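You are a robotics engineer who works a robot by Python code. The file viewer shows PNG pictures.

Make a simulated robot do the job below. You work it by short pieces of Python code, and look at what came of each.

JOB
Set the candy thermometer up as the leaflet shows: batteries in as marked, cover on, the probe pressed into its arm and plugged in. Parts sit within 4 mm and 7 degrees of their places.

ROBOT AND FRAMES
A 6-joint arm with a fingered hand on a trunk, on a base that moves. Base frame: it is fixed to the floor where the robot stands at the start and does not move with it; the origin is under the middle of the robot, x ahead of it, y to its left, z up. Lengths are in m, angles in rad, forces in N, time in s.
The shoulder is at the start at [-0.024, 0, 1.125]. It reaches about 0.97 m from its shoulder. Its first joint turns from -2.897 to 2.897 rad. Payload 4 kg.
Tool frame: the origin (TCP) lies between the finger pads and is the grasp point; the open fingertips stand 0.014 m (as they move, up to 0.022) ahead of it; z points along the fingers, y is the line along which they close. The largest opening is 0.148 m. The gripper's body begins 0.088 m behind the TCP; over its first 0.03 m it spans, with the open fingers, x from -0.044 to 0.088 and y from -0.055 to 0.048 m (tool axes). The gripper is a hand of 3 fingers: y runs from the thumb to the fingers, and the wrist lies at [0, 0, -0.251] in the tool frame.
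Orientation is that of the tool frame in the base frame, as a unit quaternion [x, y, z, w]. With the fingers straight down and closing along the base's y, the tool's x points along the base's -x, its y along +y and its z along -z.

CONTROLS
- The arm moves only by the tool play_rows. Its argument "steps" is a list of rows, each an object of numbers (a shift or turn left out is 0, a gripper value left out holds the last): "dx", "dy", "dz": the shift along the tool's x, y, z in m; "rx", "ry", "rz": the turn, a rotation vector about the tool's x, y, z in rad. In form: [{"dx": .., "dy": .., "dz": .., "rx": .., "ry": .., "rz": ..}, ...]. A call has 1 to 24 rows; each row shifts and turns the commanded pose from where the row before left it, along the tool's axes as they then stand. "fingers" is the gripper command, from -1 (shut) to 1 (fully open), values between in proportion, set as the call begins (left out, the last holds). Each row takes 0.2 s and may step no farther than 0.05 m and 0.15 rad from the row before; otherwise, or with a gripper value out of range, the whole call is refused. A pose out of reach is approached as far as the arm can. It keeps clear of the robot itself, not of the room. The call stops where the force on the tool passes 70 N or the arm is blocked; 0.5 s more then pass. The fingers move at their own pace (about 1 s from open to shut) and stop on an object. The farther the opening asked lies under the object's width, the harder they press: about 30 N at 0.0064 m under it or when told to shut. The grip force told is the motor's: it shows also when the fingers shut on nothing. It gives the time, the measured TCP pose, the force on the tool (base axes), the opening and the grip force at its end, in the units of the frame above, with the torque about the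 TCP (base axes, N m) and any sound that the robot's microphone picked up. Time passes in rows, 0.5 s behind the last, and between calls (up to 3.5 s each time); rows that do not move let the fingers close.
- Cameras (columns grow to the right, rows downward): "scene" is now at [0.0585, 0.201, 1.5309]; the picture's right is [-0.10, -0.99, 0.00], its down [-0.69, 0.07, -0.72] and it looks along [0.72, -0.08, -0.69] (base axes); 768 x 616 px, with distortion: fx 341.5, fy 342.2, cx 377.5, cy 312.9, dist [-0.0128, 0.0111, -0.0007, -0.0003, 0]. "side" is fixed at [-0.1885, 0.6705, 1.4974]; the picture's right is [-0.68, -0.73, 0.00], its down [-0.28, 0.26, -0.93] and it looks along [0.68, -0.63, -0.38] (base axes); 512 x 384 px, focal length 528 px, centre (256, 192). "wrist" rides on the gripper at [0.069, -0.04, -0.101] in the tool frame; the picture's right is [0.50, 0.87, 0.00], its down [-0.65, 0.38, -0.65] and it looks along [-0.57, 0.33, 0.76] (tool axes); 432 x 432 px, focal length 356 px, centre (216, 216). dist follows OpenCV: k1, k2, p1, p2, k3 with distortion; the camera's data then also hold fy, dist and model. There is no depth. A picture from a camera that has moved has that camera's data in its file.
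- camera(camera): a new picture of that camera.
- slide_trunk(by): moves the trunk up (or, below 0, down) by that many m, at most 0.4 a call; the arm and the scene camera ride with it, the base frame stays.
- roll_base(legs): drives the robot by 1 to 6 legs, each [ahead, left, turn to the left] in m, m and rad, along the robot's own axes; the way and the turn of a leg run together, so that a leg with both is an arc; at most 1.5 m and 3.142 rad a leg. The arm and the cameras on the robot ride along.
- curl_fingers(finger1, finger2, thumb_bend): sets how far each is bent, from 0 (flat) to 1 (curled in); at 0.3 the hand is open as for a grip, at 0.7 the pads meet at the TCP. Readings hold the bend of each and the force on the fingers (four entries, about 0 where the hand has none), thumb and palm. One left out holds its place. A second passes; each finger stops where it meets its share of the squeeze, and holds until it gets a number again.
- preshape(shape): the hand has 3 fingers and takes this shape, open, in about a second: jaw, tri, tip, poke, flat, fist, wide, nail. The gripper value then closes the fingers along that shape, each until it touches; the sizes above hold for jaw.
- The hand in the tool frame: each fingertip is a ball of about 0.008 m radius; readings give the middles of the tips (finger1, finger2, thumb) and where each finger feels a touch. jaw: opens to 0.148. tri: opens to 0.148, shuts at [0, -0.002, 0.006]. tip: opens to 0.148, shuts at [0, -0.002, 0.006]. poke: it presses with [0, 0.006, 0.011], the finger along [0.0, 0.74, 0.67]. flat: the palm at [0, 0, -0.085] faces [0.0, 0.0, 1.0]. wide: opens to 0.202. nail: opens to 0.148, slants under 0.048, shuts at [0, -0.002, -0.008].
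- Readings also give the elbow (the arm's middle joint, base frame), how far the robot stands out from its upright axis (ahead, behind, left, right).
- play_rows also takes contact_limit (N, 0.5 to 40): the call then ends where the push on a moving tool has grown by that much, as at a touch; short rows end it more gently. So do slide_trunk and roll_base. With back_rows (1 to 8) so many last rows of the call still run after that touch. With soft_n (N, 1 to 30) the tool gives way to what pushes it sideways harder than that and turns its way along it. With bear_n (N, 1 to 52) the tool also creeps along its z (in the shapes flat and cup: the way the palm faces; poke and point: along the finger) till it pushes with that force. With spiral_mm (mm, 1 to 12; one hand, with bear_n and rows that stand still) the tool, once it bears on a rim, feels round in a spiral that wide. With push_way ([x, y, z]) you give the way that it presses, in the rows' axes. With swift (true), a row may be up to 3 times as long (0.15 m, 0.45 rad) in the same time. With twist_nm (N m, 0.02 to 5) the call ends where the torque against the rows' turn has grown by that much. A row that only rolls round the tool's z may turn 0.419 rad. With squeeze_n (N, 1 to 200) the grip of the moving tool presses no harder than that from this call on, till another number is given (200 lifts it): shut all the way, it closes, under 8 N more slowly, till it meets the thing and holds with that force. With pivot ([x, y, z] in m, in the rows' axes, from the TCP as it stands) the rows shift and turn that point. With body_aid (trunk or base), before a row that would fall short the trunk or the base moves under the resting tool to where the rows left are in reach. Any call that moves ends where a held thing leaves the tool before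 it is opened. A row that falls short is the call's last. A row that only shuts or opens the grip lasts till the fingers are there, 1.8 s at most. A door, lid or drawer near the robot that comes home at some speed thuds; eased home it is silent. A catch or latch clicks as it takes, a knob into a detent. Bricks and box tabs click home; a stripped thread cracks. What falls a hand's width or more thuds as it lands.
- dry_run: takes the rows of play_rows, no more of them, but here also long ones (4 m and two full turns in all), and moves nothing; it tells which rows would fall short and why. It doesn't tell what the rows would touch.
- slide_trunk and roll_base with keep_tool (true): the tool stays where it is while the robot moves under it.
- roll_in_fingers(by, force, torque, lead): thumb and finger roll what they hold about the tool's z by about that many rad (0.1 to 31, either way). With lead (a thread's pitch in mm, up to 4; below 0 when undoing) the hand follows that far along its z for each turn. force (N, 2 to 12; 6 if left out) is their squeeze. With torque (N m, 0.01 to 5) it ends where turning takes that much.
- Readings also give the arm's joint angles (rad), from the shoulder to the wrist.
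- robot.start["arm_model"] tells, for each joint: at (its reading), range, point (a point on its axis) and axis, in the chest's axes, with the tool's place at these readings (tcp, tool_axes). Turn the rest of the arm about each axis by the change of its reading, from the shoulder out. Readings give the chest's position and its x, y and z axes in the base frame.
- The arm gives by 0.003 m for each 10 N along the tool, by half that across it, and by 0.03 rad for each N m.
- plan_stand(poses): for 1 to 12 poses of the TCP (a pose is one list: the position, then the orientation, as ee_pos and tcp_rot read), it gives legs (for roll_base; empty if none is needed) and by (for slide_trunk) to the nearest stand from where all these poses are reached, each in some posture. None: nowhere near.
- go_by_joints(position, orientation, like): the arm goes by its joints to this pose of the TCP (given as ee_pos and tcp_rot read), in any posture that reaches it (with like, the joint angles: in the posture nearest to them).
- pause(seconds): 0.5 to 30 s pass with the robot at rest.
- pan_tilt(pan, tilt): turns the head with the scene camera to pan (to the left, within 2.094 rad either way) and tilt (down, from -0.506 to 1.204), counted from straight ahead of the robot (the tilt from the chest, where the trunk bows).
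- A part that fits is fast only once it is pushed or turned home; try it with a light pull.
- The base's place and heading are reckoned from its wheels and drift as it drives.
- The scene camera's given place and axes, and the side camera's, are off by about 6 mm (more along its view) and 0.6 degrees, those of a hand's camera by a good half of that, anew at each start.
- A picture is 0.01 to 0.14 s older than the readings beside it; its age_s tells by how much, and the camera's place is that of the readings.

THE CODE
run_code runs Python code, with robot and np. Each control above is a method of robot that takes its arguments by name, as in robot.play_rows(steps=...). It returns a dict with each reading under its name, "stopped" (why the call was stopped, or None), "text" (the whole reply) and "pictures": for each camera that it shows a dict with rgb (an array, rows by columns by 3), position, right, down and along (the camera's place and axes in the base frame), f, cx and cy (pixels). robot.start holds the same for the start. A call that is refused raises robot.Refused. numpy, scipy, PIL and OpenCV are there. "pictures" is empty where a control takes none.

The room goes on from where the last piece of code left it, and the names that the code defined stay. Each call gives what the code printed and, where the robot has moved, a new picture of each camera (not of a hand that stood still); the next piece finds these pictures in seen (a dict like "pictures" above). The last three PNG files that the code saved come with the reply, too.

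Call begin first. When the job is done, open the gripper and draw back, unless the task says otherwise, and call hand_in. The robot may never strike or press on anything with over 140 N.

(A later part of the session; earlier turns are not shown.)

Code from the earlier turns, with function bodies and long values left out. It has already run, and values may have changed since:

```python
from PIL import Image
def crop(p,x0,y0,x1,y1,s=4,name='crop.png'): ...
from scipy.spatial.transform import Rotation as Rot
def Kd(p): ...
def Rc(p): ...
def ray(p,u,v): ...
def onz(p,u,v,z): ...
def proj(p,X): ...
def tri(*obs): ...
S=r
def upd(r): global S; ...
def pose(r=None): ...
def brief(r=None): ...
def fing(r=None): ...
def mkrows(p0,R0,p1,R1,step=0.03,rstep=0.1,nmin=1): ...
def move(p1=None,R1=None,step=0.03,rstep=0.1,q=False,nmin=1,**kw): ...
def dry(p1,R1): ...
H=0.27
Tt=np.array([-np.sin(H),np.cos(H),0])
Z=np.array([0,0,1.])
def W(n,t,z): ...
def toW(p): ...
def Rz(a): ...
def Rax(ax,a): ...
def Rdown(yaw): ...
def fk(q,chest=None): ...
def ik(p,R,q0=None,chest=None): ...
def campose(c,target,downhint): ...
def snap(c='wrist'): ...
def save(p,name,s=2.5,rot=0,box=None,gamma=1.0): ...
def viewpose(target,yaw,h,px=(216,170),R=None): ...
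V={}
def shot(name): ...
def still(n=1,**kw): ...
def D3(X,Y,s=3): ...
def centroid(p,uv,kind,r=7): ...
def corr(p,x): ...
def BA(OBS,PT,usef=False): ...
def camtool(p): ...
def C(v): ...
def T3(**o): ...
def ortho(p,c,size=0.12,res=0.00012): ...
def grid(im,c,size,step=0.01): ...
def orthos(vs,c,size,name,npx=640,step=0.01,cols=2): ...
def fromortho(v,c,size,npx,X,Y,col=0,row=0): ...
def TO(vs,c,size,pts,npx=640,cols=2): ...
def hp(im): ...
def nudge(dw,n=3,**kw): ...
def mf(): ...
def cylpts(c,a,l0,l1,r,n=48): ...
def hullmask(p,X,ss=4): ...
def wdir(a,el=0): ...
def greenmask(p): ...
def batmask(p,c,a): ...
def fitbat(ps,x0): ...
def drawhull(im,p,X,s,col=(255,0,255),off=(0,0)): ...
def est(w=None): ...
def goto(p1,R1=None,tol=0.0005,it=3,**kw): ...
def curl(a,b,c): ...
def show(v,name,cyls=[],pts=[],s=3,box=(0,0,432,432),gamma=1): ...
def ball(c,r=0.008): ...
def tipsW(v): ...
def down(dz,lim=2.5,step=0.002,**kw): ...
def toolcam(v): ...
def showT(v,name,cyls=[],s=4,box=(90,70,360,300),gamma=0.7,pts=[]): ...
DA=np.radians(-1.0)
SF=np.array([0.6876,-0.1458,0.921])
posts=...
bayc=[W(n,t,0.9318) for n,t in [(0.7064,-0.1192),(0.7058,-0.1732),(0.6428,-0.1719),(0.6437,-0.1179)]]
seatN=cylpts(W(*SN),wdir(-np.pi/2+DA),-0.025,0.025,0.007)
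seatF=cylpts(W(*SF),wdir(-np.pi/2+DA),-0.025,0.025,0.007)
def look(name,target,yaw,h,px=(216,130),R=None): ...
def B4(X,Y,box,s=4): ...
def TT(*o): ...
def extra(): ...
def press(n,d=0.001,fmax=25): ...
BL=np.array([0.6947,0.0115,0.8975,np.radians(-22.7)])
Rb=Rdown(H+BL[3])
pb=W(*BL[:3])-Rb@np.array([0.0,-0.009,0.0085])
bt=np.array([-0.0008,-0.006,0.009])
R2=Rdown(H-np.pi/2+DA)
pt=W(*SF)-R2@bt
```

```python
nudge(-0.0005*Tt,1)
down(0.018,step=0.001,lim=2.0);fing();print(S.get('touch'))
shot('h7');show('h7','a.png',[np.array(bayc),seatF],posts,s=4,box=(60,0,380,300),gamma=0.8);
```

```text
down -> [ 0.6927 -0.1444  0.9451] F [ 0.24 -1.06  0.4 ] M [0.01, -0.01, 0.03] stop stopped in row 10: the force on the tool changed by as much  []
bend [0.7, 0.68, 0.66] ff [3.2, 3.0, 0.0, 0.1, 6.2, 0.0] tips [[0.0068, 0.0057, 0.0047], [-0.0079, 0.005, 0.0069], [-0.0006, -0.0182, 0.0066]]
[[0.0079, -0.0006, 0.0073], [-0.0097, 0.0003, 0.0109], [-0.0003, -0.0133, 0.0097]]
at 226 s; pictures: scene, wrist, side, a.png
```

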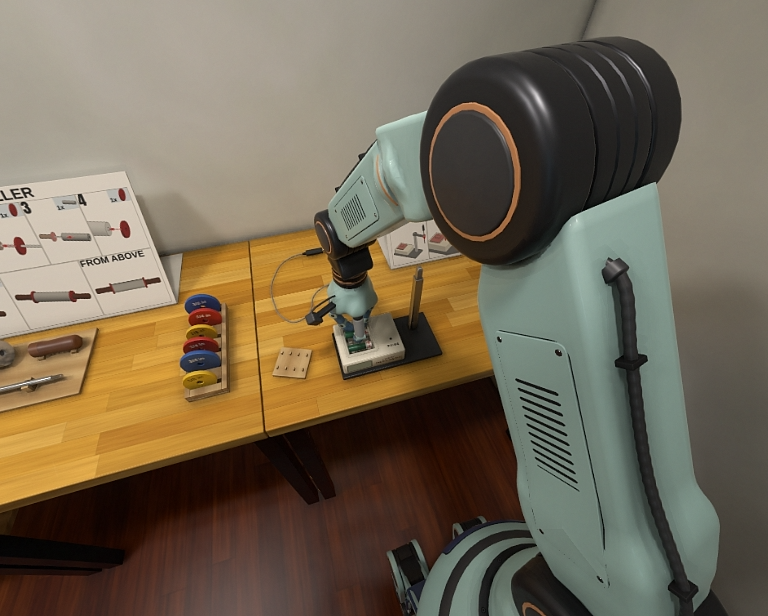

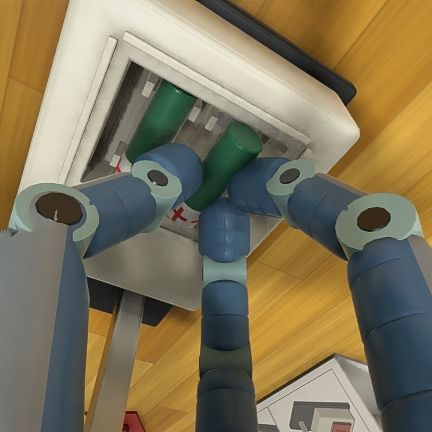

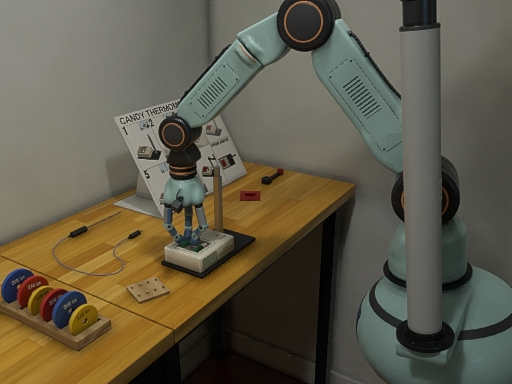

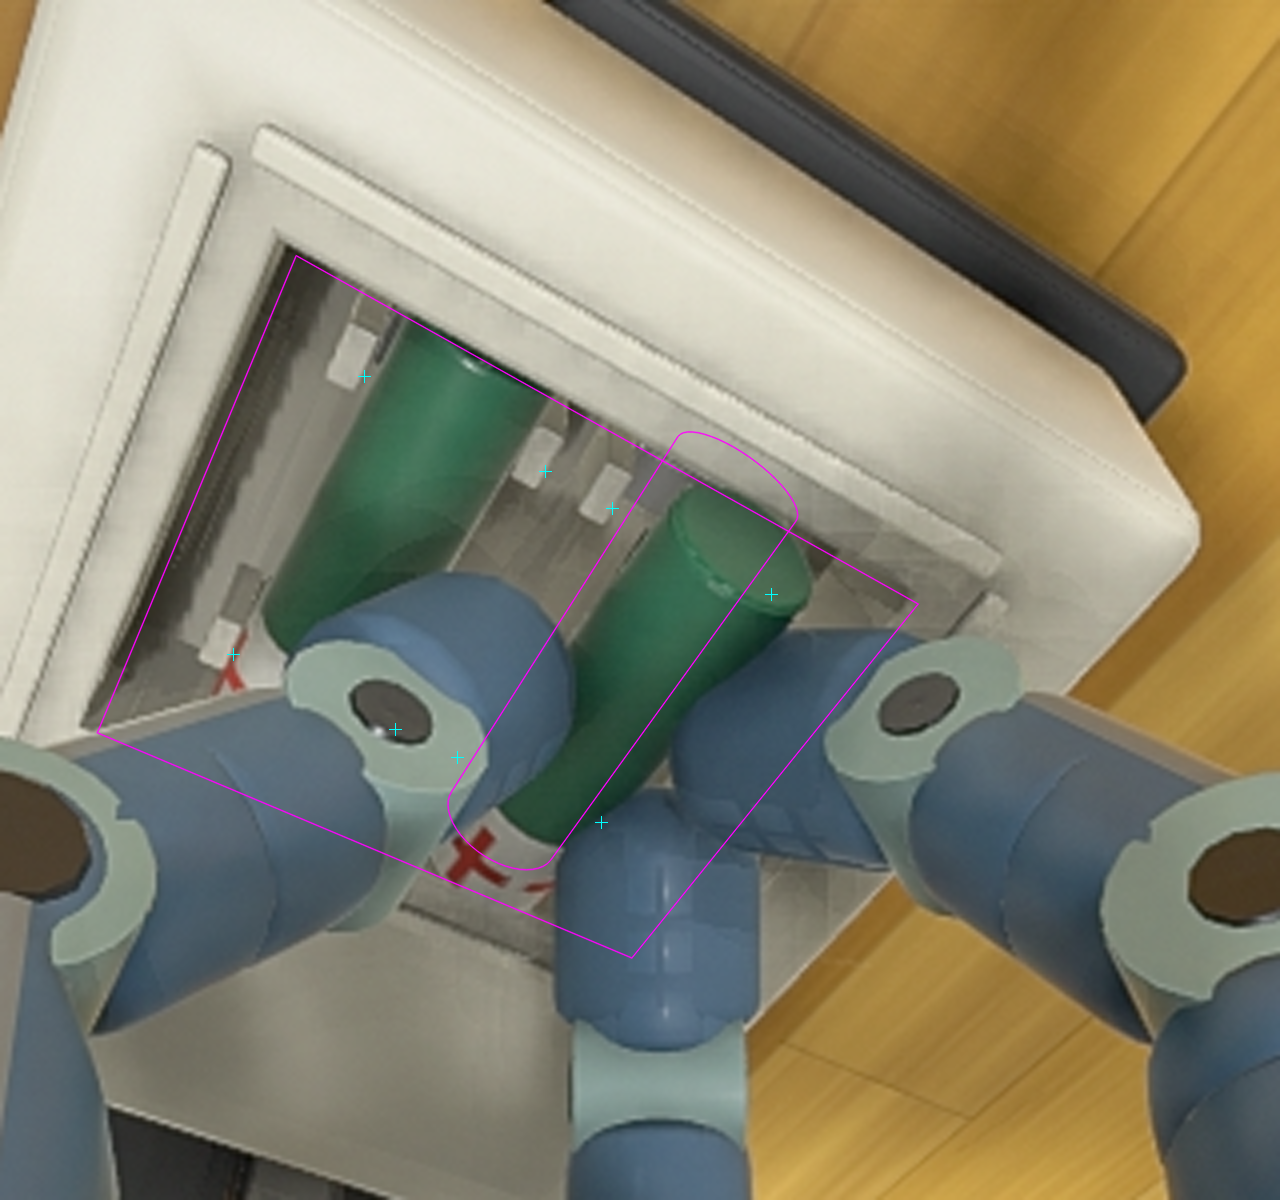

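```python
nudge([0,0,0.002],1);nudge(-0.002*Tt,2);print(mf());fing()
shot('h8')
down(0.010,step=0.001,lim=2.0);fing();print(S.get('touch'))
shot('h9')
im=np.hstack([show(v,None,[np.array(bayc),seatF],posts,s=4,box=(120,50,320,280),gamma=0.8) for v in('h8','h9')]);Image.fromarray(im).save('a.png')
```

```text
[ 0.23 -0.14  0.03]
bend [0.7, 0.68, 0.66] ff [2.8, 3.0, 0.1, 0.1, 5.5, 0.1] tips [[0.0068, 0.0057, 0.0047], [-0.0079, 0.005, 0.0069], [-0.0006, -0.0182, 0.0066]]
down -> [ 0.6933 -0.1468  0.9397] F [ 0.01  0.38 -0.47] M [0.0, -0.01, 0.02] stop stopped in row 9: the force on the tool changed by as much a []
bend [0.7, 0.68, 0.66] ff [4.5, 4.1, 0.0, 0.0, 4.9, 0.0] tips [[0.0071, 0.005, 0.0052], [-0.0079, 0.005, 0.0069], [-0.0006, -0.0182, 0.0066]]
[[0.0078, 0.0017, 0.0109], [-0.0099, 0.0028, 0.0115], [-0.0006, -0.0127, 0.0097]]
at 231 s; pictures: scene, wrist, side, a.png
```

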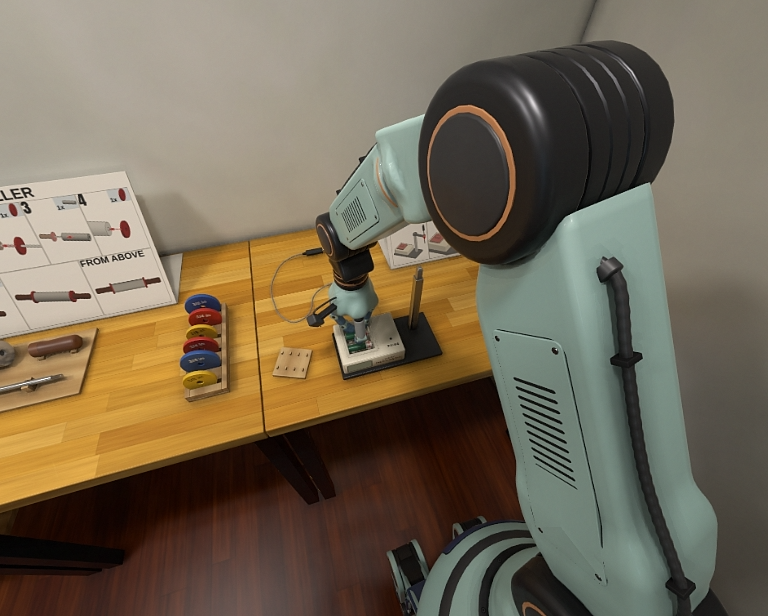

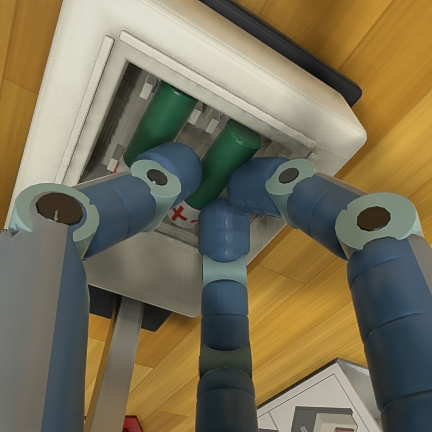

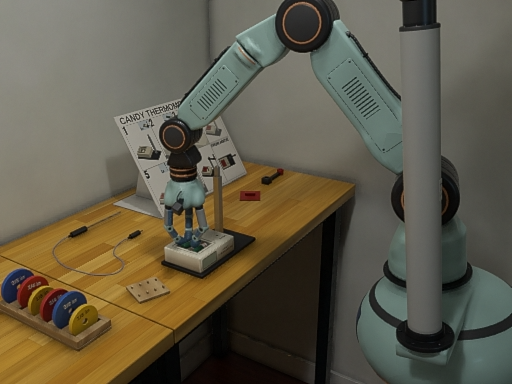

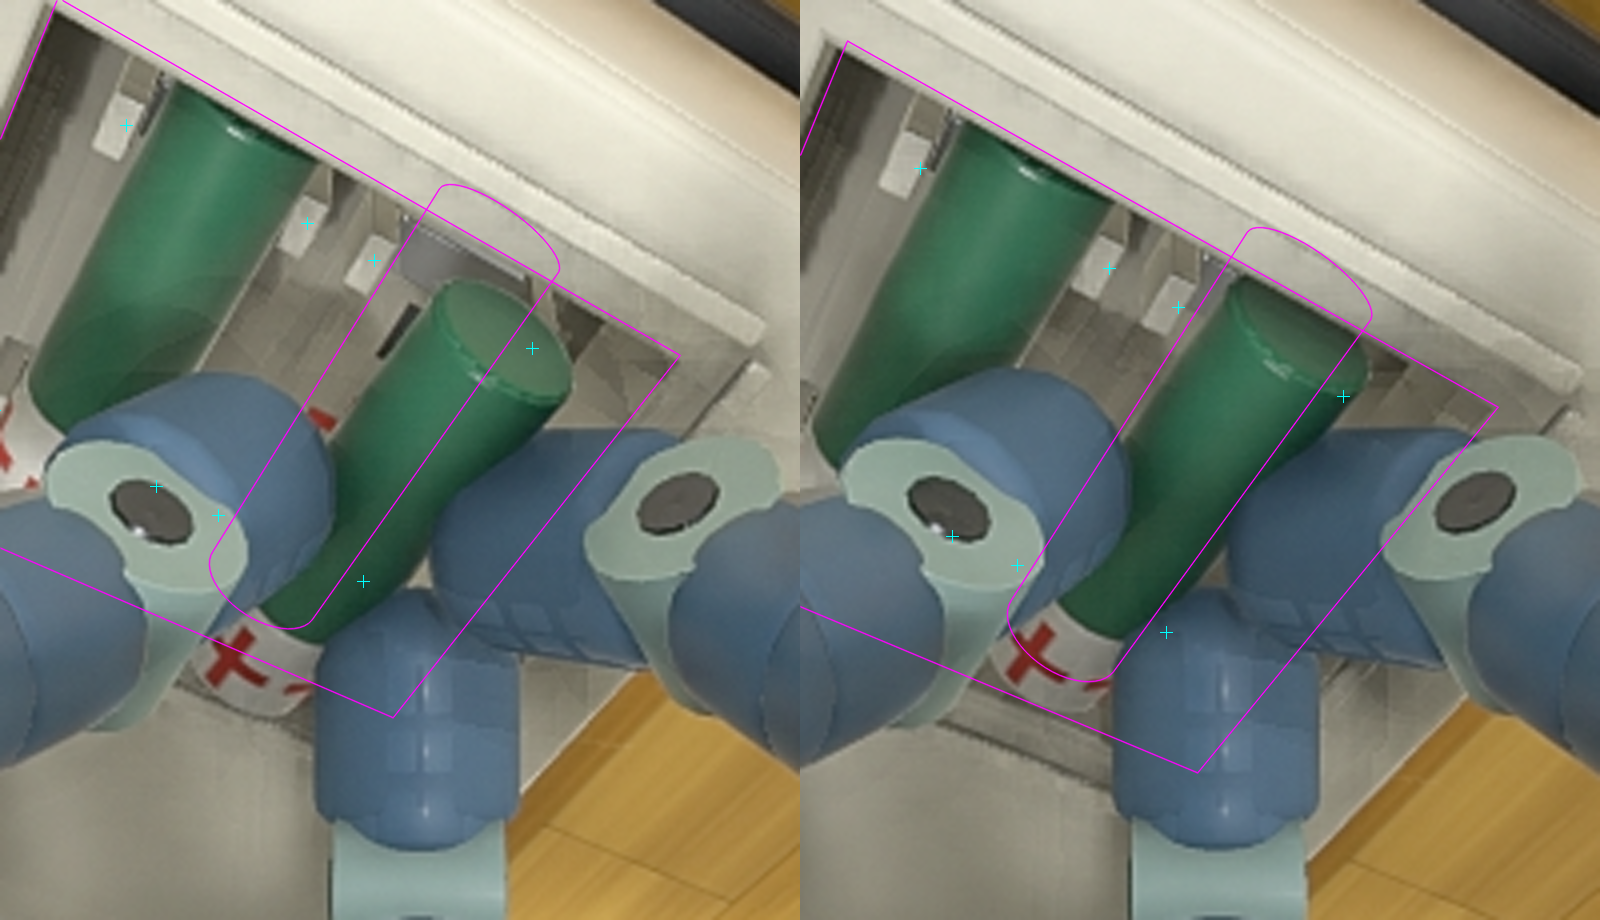

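```python
curl(0.682,0.682,0.635);still(2);fing()
down(-0.035,lim=10,step=0.002)
shot('h10')
move(pose()[0]+0.01*Z,q=True);upd(robot.preshape(shape='tip'))
look('e3',(0.675,-0.135,0.925),H-0.52-1.57,0.19,px=(216,110))
im=np.hstack([show('h10',None,[np.array(bayc),seatF],posts,s=4,box=(110,20,310,220),gamma=0.8),show('e3',None,[np.array(bayc),seatF,seatN],posts,s=4,box=(120,20,320,220),gamma=0.8)]);Image.fromarray(im).save('a.png')
```

```text
bend [0.69, 0.68, 0.63] ff [2.1, 3.0, 0.0, 0.0, 1.1, 0.0] tips [[0.0097, 0.0057, 0.0049], [-0.0112, 0.0058, 0.0055], [-0.0003, -0.0229, 0.0072]]
w 0.0159 g 2.8 [-1.2, 0.1, 2.2] None
bend [0.7, 0.69, 0.62] ff [1.5, 1.6, 0.1, 0.0, 0.9, 0.1] tips [[0.0075, 0.0049, 0.0049], [-0.009, 0.0047, 0.0059], [0.0005, -0.0238, 0.0059]]
down -> [ 0.693  -0.1472  0.9427] F [-0.2   0.09  0.17] M [-0.01, -0.02, 0.01] stop stopped in row 3: the held thing left the tool; the commande []
at 238 s; pictures: scene, wrist, side, a.png
```

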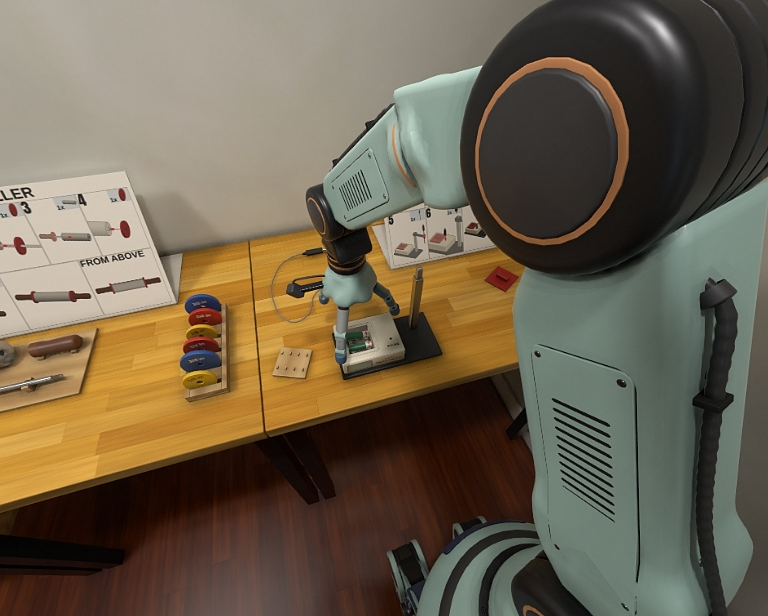

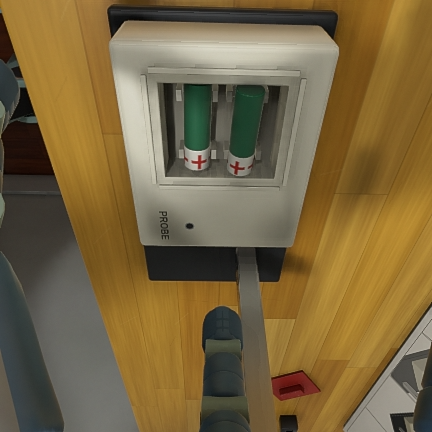

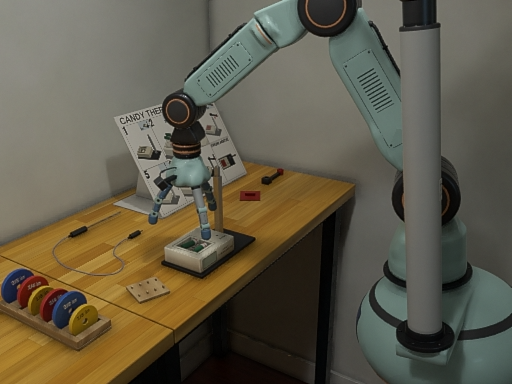

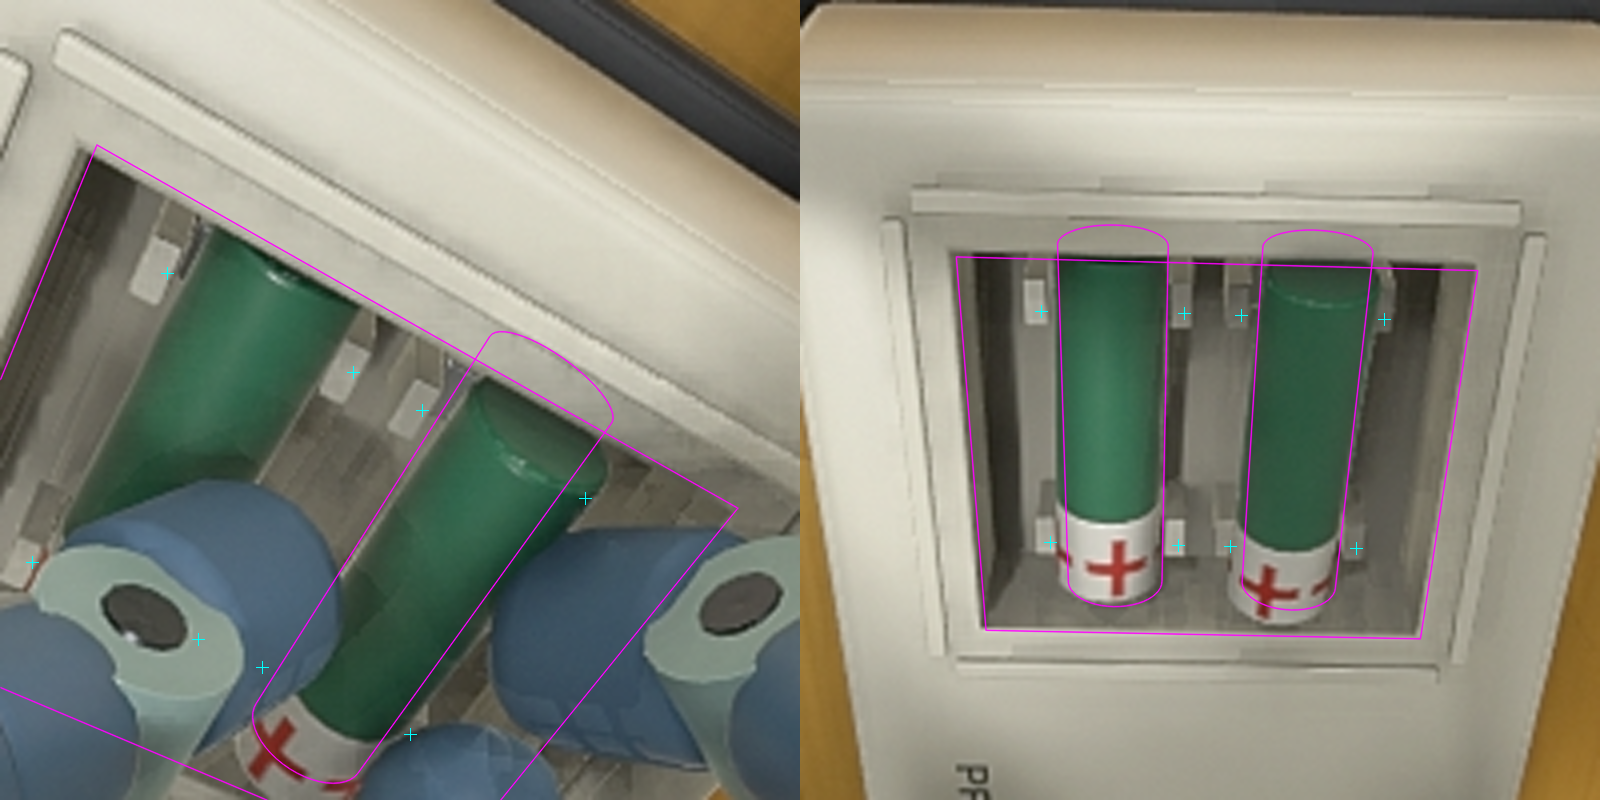

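```python
still(4,fingers=-1,squeeze_n=25)
goto(W(0.6872+0.001,-0.146,0.960),R2,step=0.012)
down(0.018,step=0.001,lim=2.5)
press(14,fmax=15)
down(-0.04,lim=25,step=0.005)
```

```text
at [ 0.6891 -0.1463  0.9608] err mm [-0.9  0.3 -0.8] rot 0.0104 F [-0.5, -0.5, 0.4]
down -> [ 0.6895 -0.1452  0.9485] F [-0.34  0.11  0.06] M [0.01, 0.02, -0.05] stop stopped in row 14: the force on the tool changed by as much  []
0 [ 0.6897 -0.1465  0.948 ] [ 0.28 -0.3   1.6 ] [0.0, 0.0, 0.0] [0.0052, 0.0058, 0.005] []
1 [ 0.6898 -0.1465  0.9477] [0.72 0.   4.12] [-0.01, 0.02, -0.01] [0.0052, 0.0058, 0.005] []
2 [ 0.6897 -0.1456  0.947 ] [ 0.83 -1.48  4.78] [-0.04, 0.03, 0.02] [0.0051, 0.0058, 0.005] []
3 [ 0.6904 -0.1462  0.9469] [ 1.09 -0.57  6.17] [0.01, 0.01, -0.02] [0.0051, 0.0058, 0.005] []
4 [ 0.69   -0.1456  0.9457] [ 1.49 -0.94  5.87] [-0.06, -0.07, 0.02] [0.0047, 0.0065, 0.005] []
5 [ 0.6908 -0.1455  0.9447] [ 1.8  -1.96  5.56] [-0.04, -0.05, 0.03] [0.005, 0.0059, 0.005] []
6 [ 0.6908 -0.1458  0.943 ] [ 2.48 -0.94  5.57] [-0.05, -0.04, 0.0] [0.0053, 0.0059, 0.005] ['heard: snap']
7 [ 0.6904 -0.1459  0.9425] [ 2.41 -0.86  6.55] [-0.01, -0.05, -0.02] [0.0053, 0.0059, 0.005] []
8 [ 0.6905 -0.1465  0.9424] [ 2.02 -0.38  7.13] [-0.03, -0.04, 0.01] [0.0044, 0.0059, 0.005] []
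9 [ 0.69   -0.1463  0.9421] [ 2.09 -0.4  10.04] [-0.1, -0.05, 0.01] [0.0044, 0.0059, 0.005] []
10 [ 0.6902 -0.1466  0.9419] [ 1.26 -0.1  10.57] [-0.05, -0.01, 0.02] [0.0044, 0.0059, 0.005] []
11 [ 0.6906 -0.1461  0.9423] [ 0.59 -0.28 12.16] [-0.08, 0.03, 0.04] [0.0044, 0.0048, 0.005] []
12 [ 0.6901 -0.1464  0.9418] [ 2.07 -0.25 15.29] [-0.07, -0.05, -0.01] [0.0044, 0.0048, 0.005] []
down -> [ 0.69   -0.1457  0.9754] F [-0.09  0.09  0.14] M [-0.01, 0.01, -0.02] stop None []
at 262 s; pictures: scene, wrist, side
```

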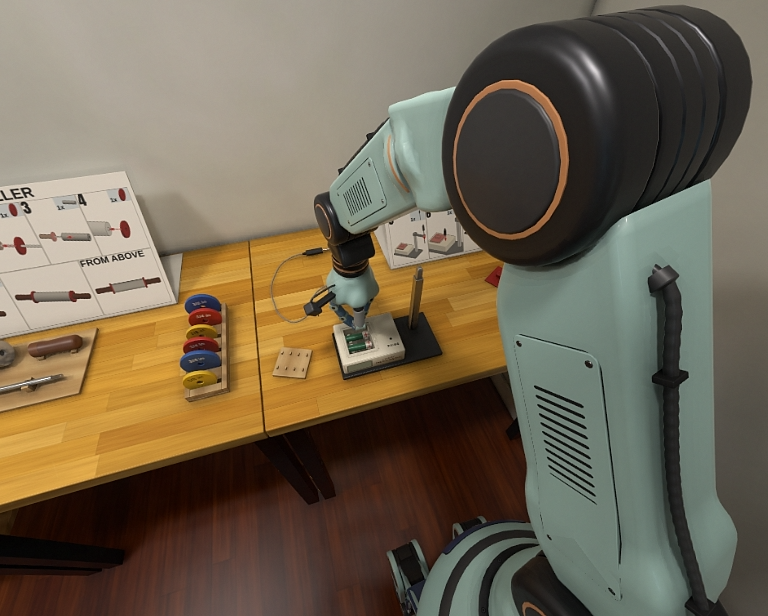

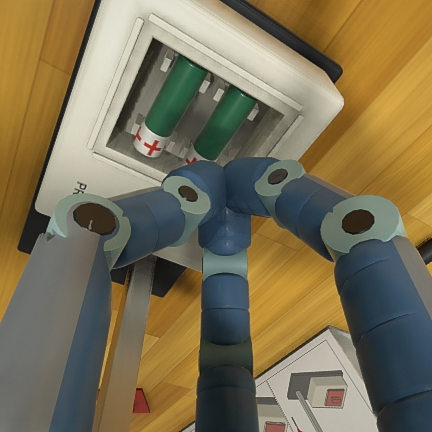

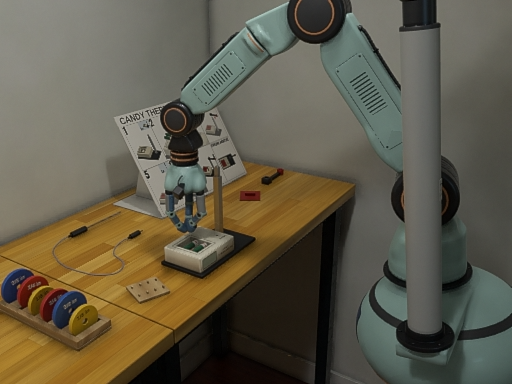

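```python
move(W(0.68,-0.12,1.0),q=True);upd(robot.preshape(shape='tip'))
look('e4',(0.675,-0.135,0.925),H-0.52-1.57,0.19,px=(216,110))
look('e5',(0.675,-0.14,0.925),H-0.52,0.19,px=(216,110))
im=np.hstack([show(v,None,[np.array(bayc),seatF,seatN],posts,s=4,box=(120,20,320,220),gamma=0.8) for v in('e4','e5')]);Image.fromarray(im).save('a.png')
move(W(0.64,-0.14,1.14),q=True)
move(W(0.72,-0.52,1.14),q=True)
p1,R1=viewpose(W(0.78,-0.563,0.885),H-0.52-0.5,0.22,(216,130));print(toW(p1),ik(p1,R1))
look('c1',(0.78,-0.563,0.885),H-0.52-0.5,0.22);brief()
save(V['c1'],'b.png',3,2)
```

```text
[ 0.7618 -0.5529  0.9798] (array([ 0.5112,  0.7301,  0.    ,  1.1705,  0.0716,  1.1263, -1.0878]), 2.664884618488129e-10)
t 277.3 p [ 0.8852 -0.3297  0.9778] z [ 0.001 -0.003 -1.   ] y [ 0.678  0.735 -0.001] F [-0.4, 0.3, 0.2] M [0.02, 0.01, -0.03] w 0.1477 g 0.0 stop None q [0.508, 0.742, 0.0, 1.155, 0.068, 1.131, -1.087]
    mean force: [-0.03, -0.07, 0.08] | joints allow a turn about the tool's z of: [4.014, -1.92]
at 277 s; pictures: scene, wrist, side, a.png, b.png
```

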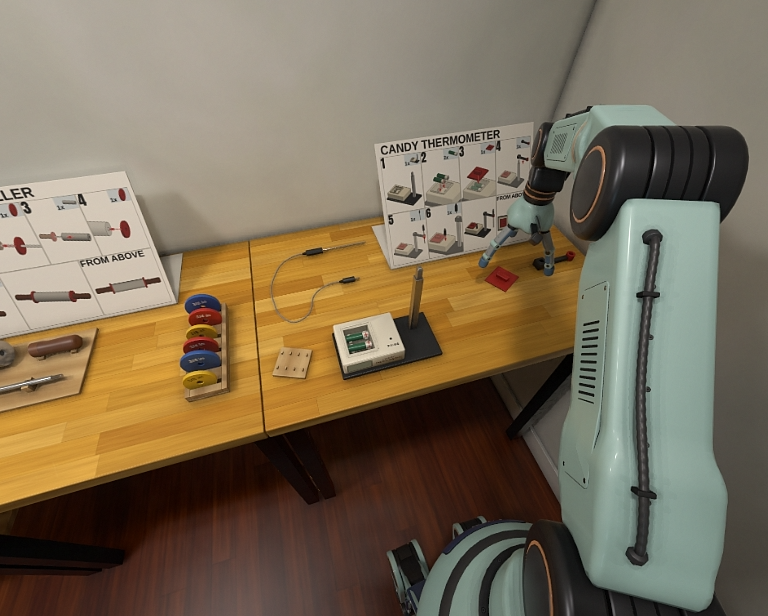

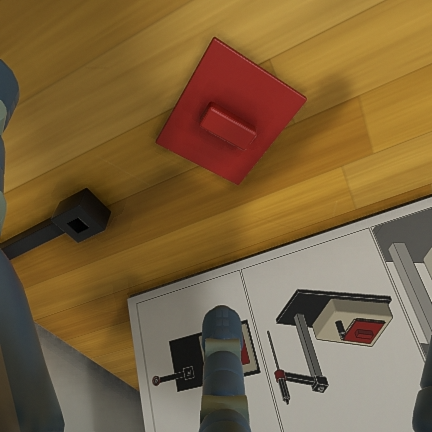

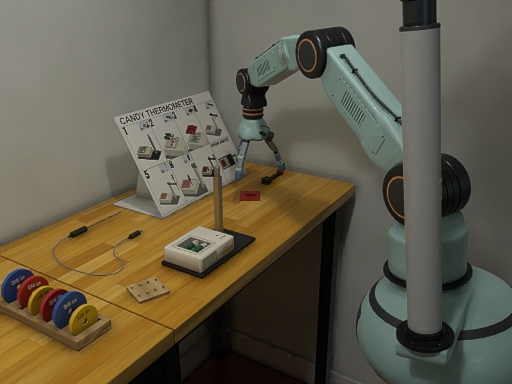

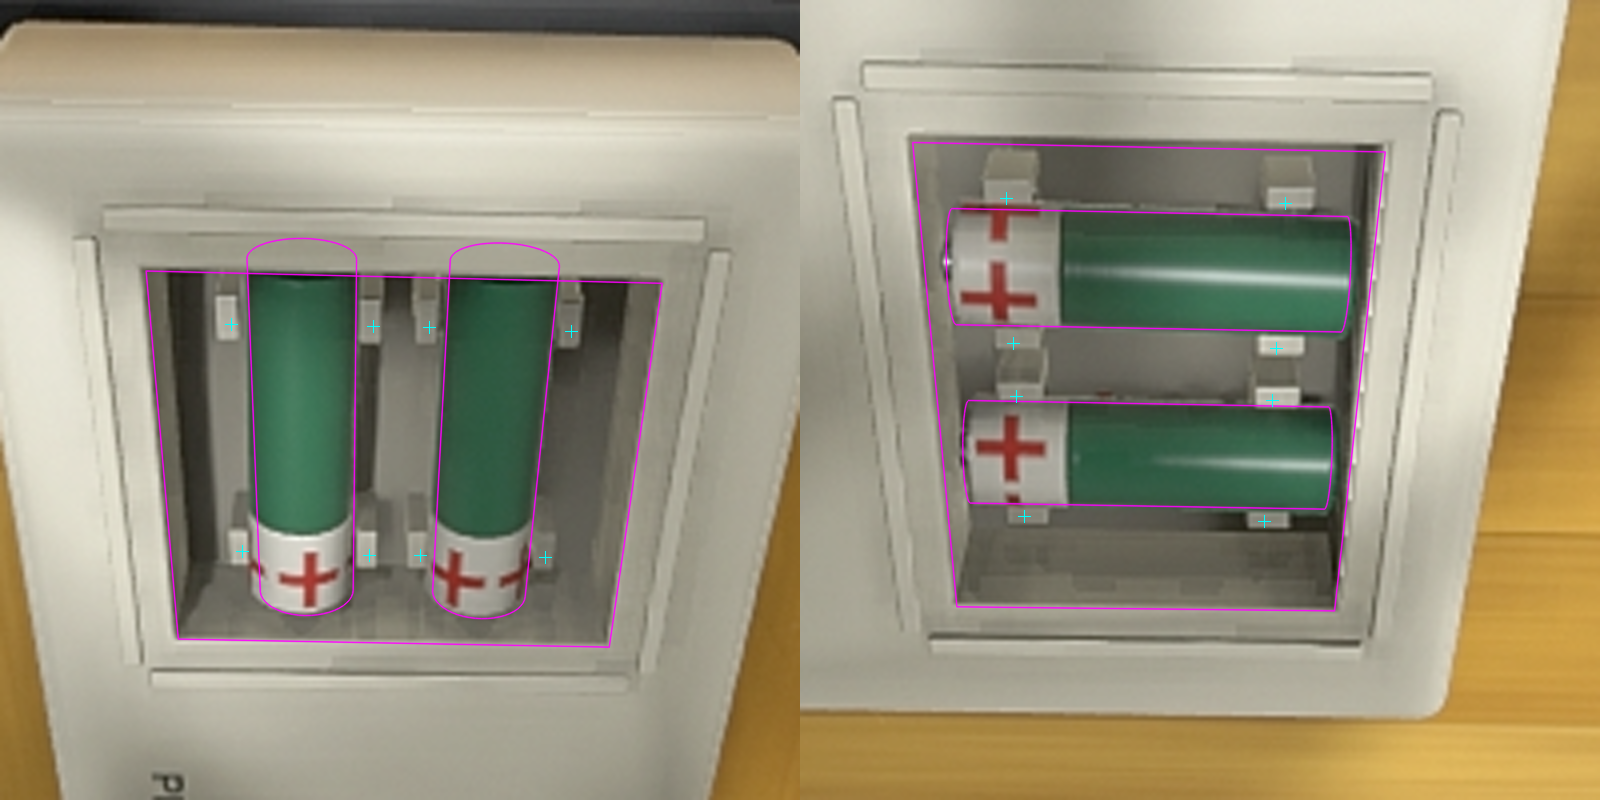

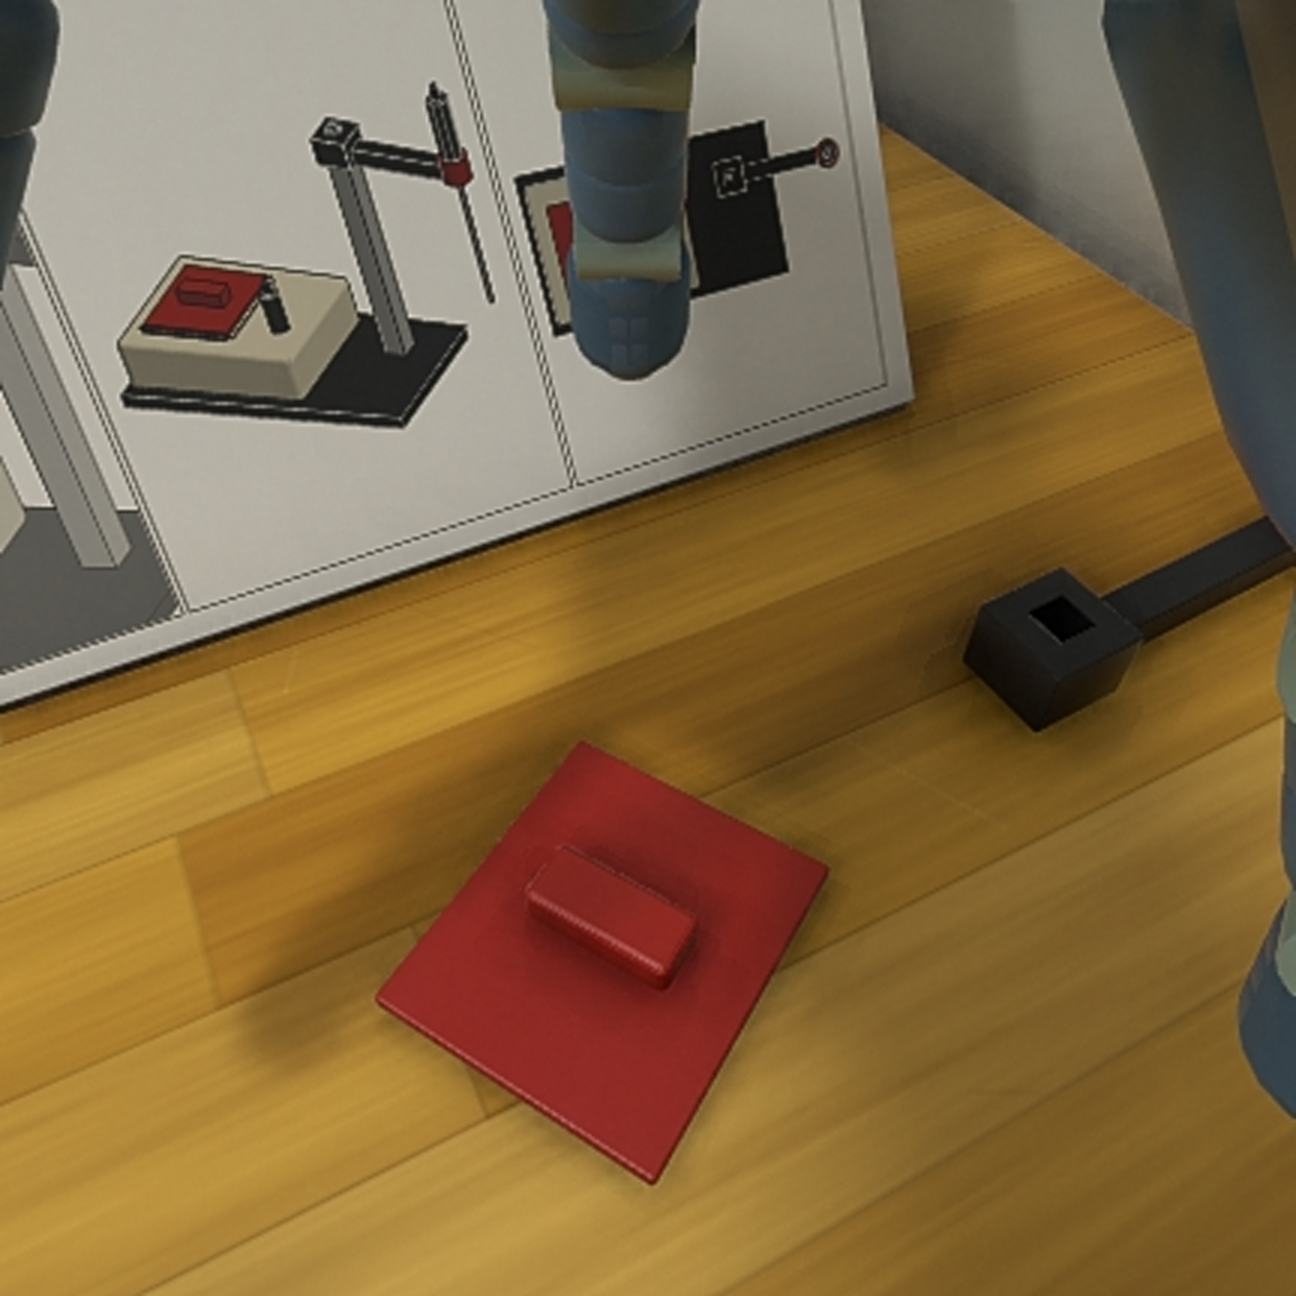

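```python
look('c2',(0.775,-0.563,0.885),H-0.52-2.2,0.22)
look('c3',(0.775,-0.563,0.885),H-0.52+1.0,0.21)
brief()
orthos(['c1','c2','c3'],(0.775,-0.563,0.885),0.13,'a.png')
```

```text
t 288.1 p [ 0.8925 -0.3443  0.9747] z [ 0.004  0.014 -1.   ] y [-0.987  0.161 -0.002] F [-0.1, 0.1, -0.1] M [0.0, 0.03, -0.02] w 0.1477 g 0.1 stop None q [0.536, 0.787, 0.0, 1.082, 0.091, 1.161, 3.007]
    mean force: [-0.06, 0.13, 0.03] | joints allow a turn about the tool's z of: [0.0, -5.934]
at 288 s; pictures: scene, wrist, side, a.png
```

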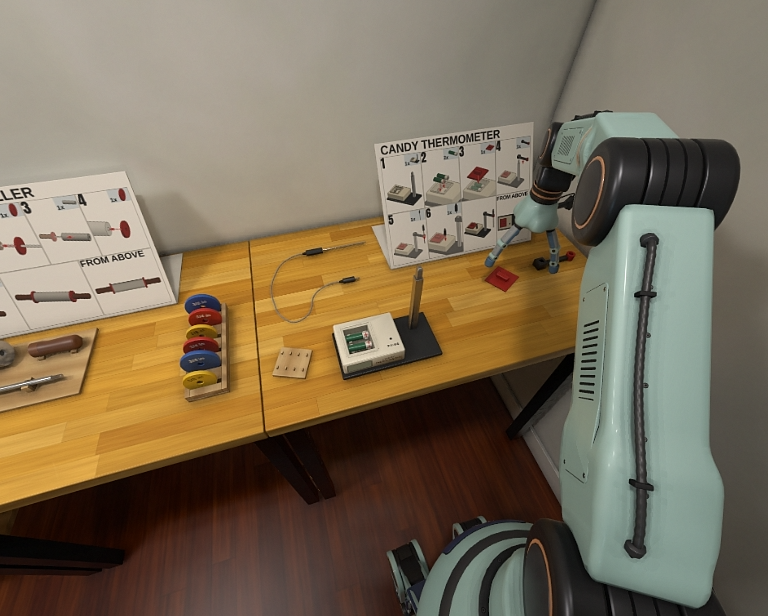

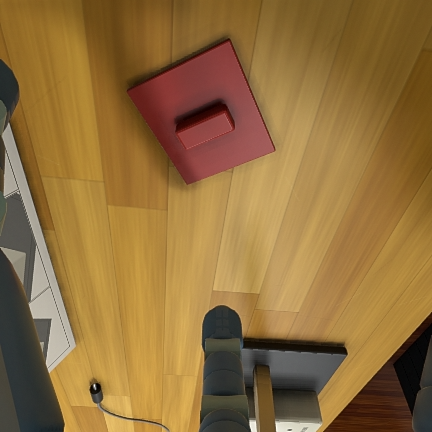

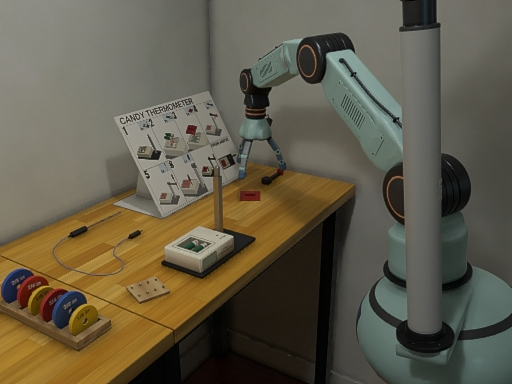

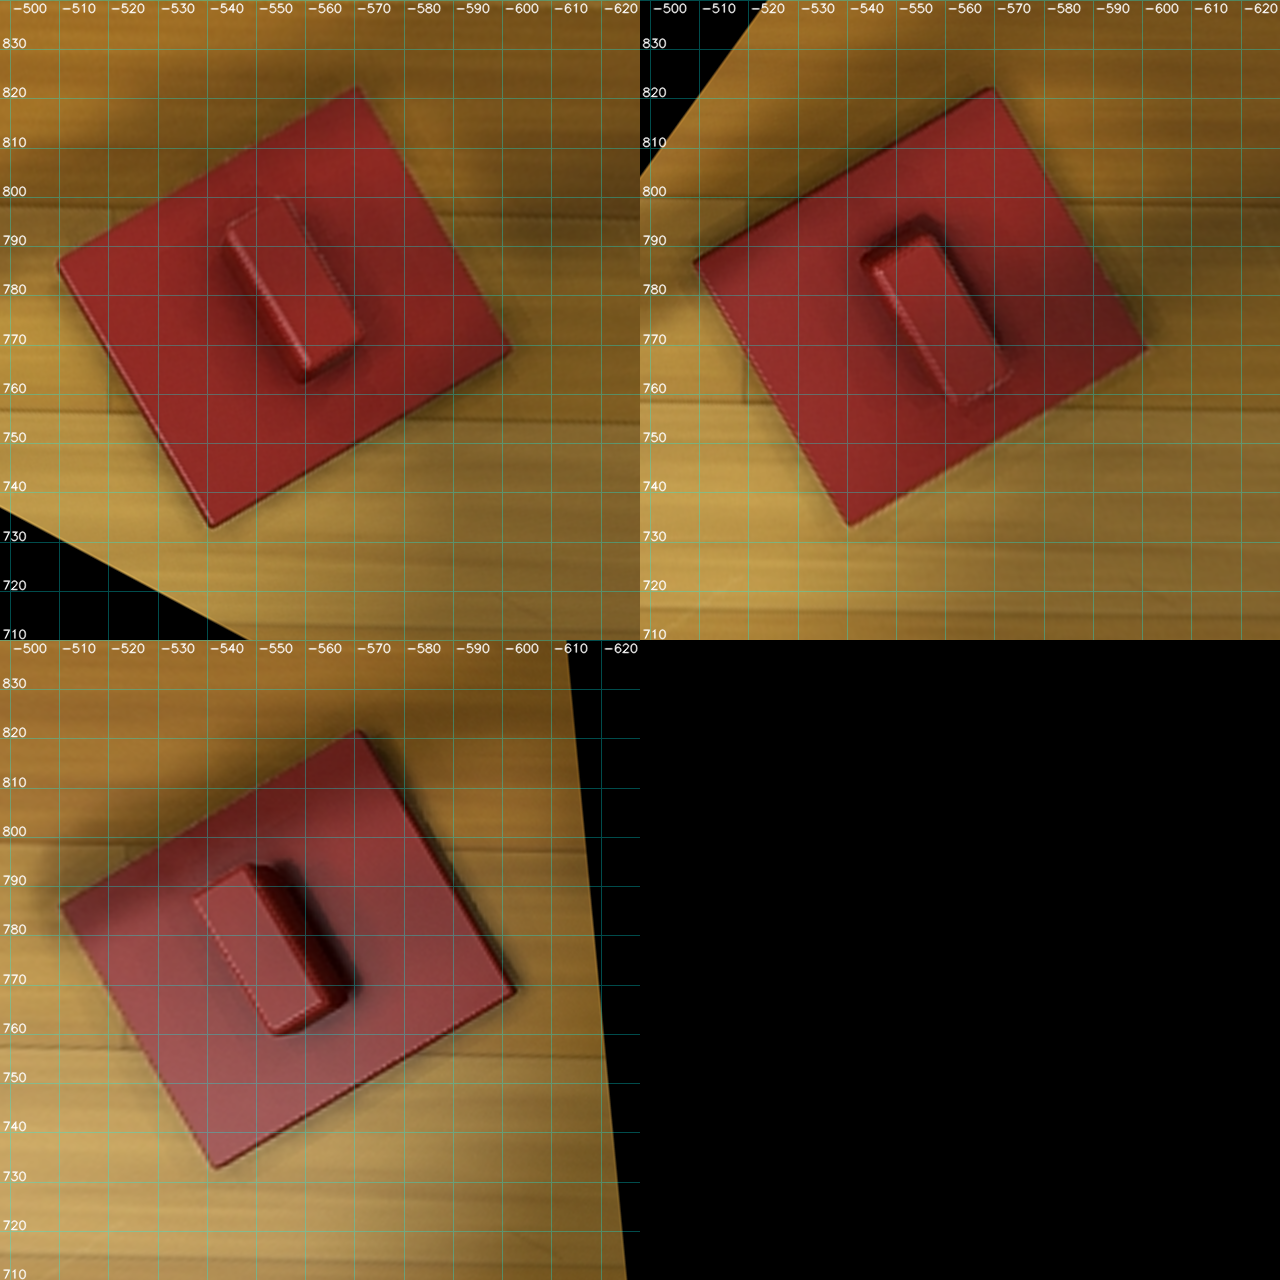

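```python
vs=['c1','c2','c3'];c=(0.775,-0.563,0.885)
for nm,pts in dict(a=[(228,228),(867,263),(193,899)],b=[(283,196),(927,232),(247,866)],c=[(363,332),(1011,375),(330,1003)],d=[(307,367),(958,407),(275,1033)],P1=[(59,264),(696,264),(61,905)],P2=[(358,87),(993,89),(357,731)],P3=[(512,349),(1147,349),(513,990)],P4=[(212,525),(850,526),(215,1166)]).items():
    print(nm,TO(vs,c,0.13,pts))
def pathok(p1,R1,n=12,verbose=True):
    p0,R0=pose();q=np.array(S['joint angles']);rv=Rot.from_matrix(R0.T@R1).as_rotvec();worst=0
    for s in np.linspace(0,1,n+1)[1:]:
        q,e=ik(p0+(p1-p0)*s,R0@Rot.from_rotvec(rv*s).as_matrix(),q);worst=max(worst,e)
    if verbose: print('path worst',round(worst,4),'q',q.round(2))
    return worst<0.001
CV=np.array([0.7777,-0.5557,0.884]);Rc_=Rdown(H+np.radians(-149.6))
still(4,fingers=-0.7,squeeze_n=12)
curl(0.655,0.655,0.585)
pc=W(*CV)-Rc_@np.array([0,-0.0065,0.0145])
print(toW(pc));pathok(pc,Rc_)
if pathok(pc+0.04*Z,Rc_): goto(pc+0.03*Z,Rc_,step=0.015)
shot('c4')
def boxpts(c,ang,hx,hy,z0,z1):
    a,b=wdir(ang),wdir(ang+np.pi/2);return np.array([W(c[0],c[1],z)+sx*hx*a+sy*hy*b for sx in(-1,1) for sy in(-1,1) for z in(z0,z1)])
cov=lambda c,a,z:[boxpts(c,a,0.031,0.035,z-0.003,z),boxpts(c,a,0.016,0.0065,z+0.011,z+0.011)]
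show('c4','a.png',cov(CV,np.radians(30.4),0.884),s=4,box=(60,0,380,300),gamma=0.8);fing()
```

```text
a (array([ 0.7881, -0.5422,  0.8937]), [0.0012, 0.0011, 0.0011])
b (array([ 0.7943, -0.5531,  0.8944]), [0.0008, 0.0007, 0.0009])
c (array([ 0.7674, -0.569 ,  0.895 ]), [0.0009, 0.0005, 0.0008])
d (array([ 0.7613, -0.5584,  0.8948]), [0.0005, 0.0003, 0.0004])
P1 (array([ 0.7863, -0.5098,  0.8844]), [0.0003, 0.0003, 0.0002])
P2 (array([ 0.8219, -0.5703,  0.8848]), [0.0006, 0.0005, 0.0004])
P3 (array([ 0.769 , -0.6019,  0.8844]), [0.0004, 0.0005, 0.0002])
P4 (array([ 0.7331, -0.5411,  0.8845]), [0.0003, 0.0003, 0.0003])
bend [0.65, 0.65, 0.58] ff [0.0, 0.0, 0.1, 0.1, 0.0, 0.0] tips [[0.0154, 0.0091, 0.0061], [-0.0153, 0.0087, 0.0059], [0.0002, -0.0301, 0.0056]]
w 0.0263 g 0.0 [0.2, -0.3, 0.2] None
[ 0.781  -0.5613  0.8985]
path worst 0.0 q [0.5  0.9  0.   1.09 0.07 1.04 0.51]
path worst 0.0 q [0.5  0.84 0.   1.07 0.07 1.11 0.51]
at [ 0.7812 -0.5617  0.9294] err mm [-0.2  0.4 -0.9] rot 0.0045 F [0.0, 0.0, 0.6]
bend [0.65, 0.65, 0.58] ff [0.0, 0.0, 0.0, 0.0, 0.0, 0.0] tips [[0.0154, 0.0091, 0.0061], [-0.015, 0.0084, 0.0058], [0.0002, -0.0301, 0.0056]]
at 299 s; pictures: scene, wrist, side, a.png
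```

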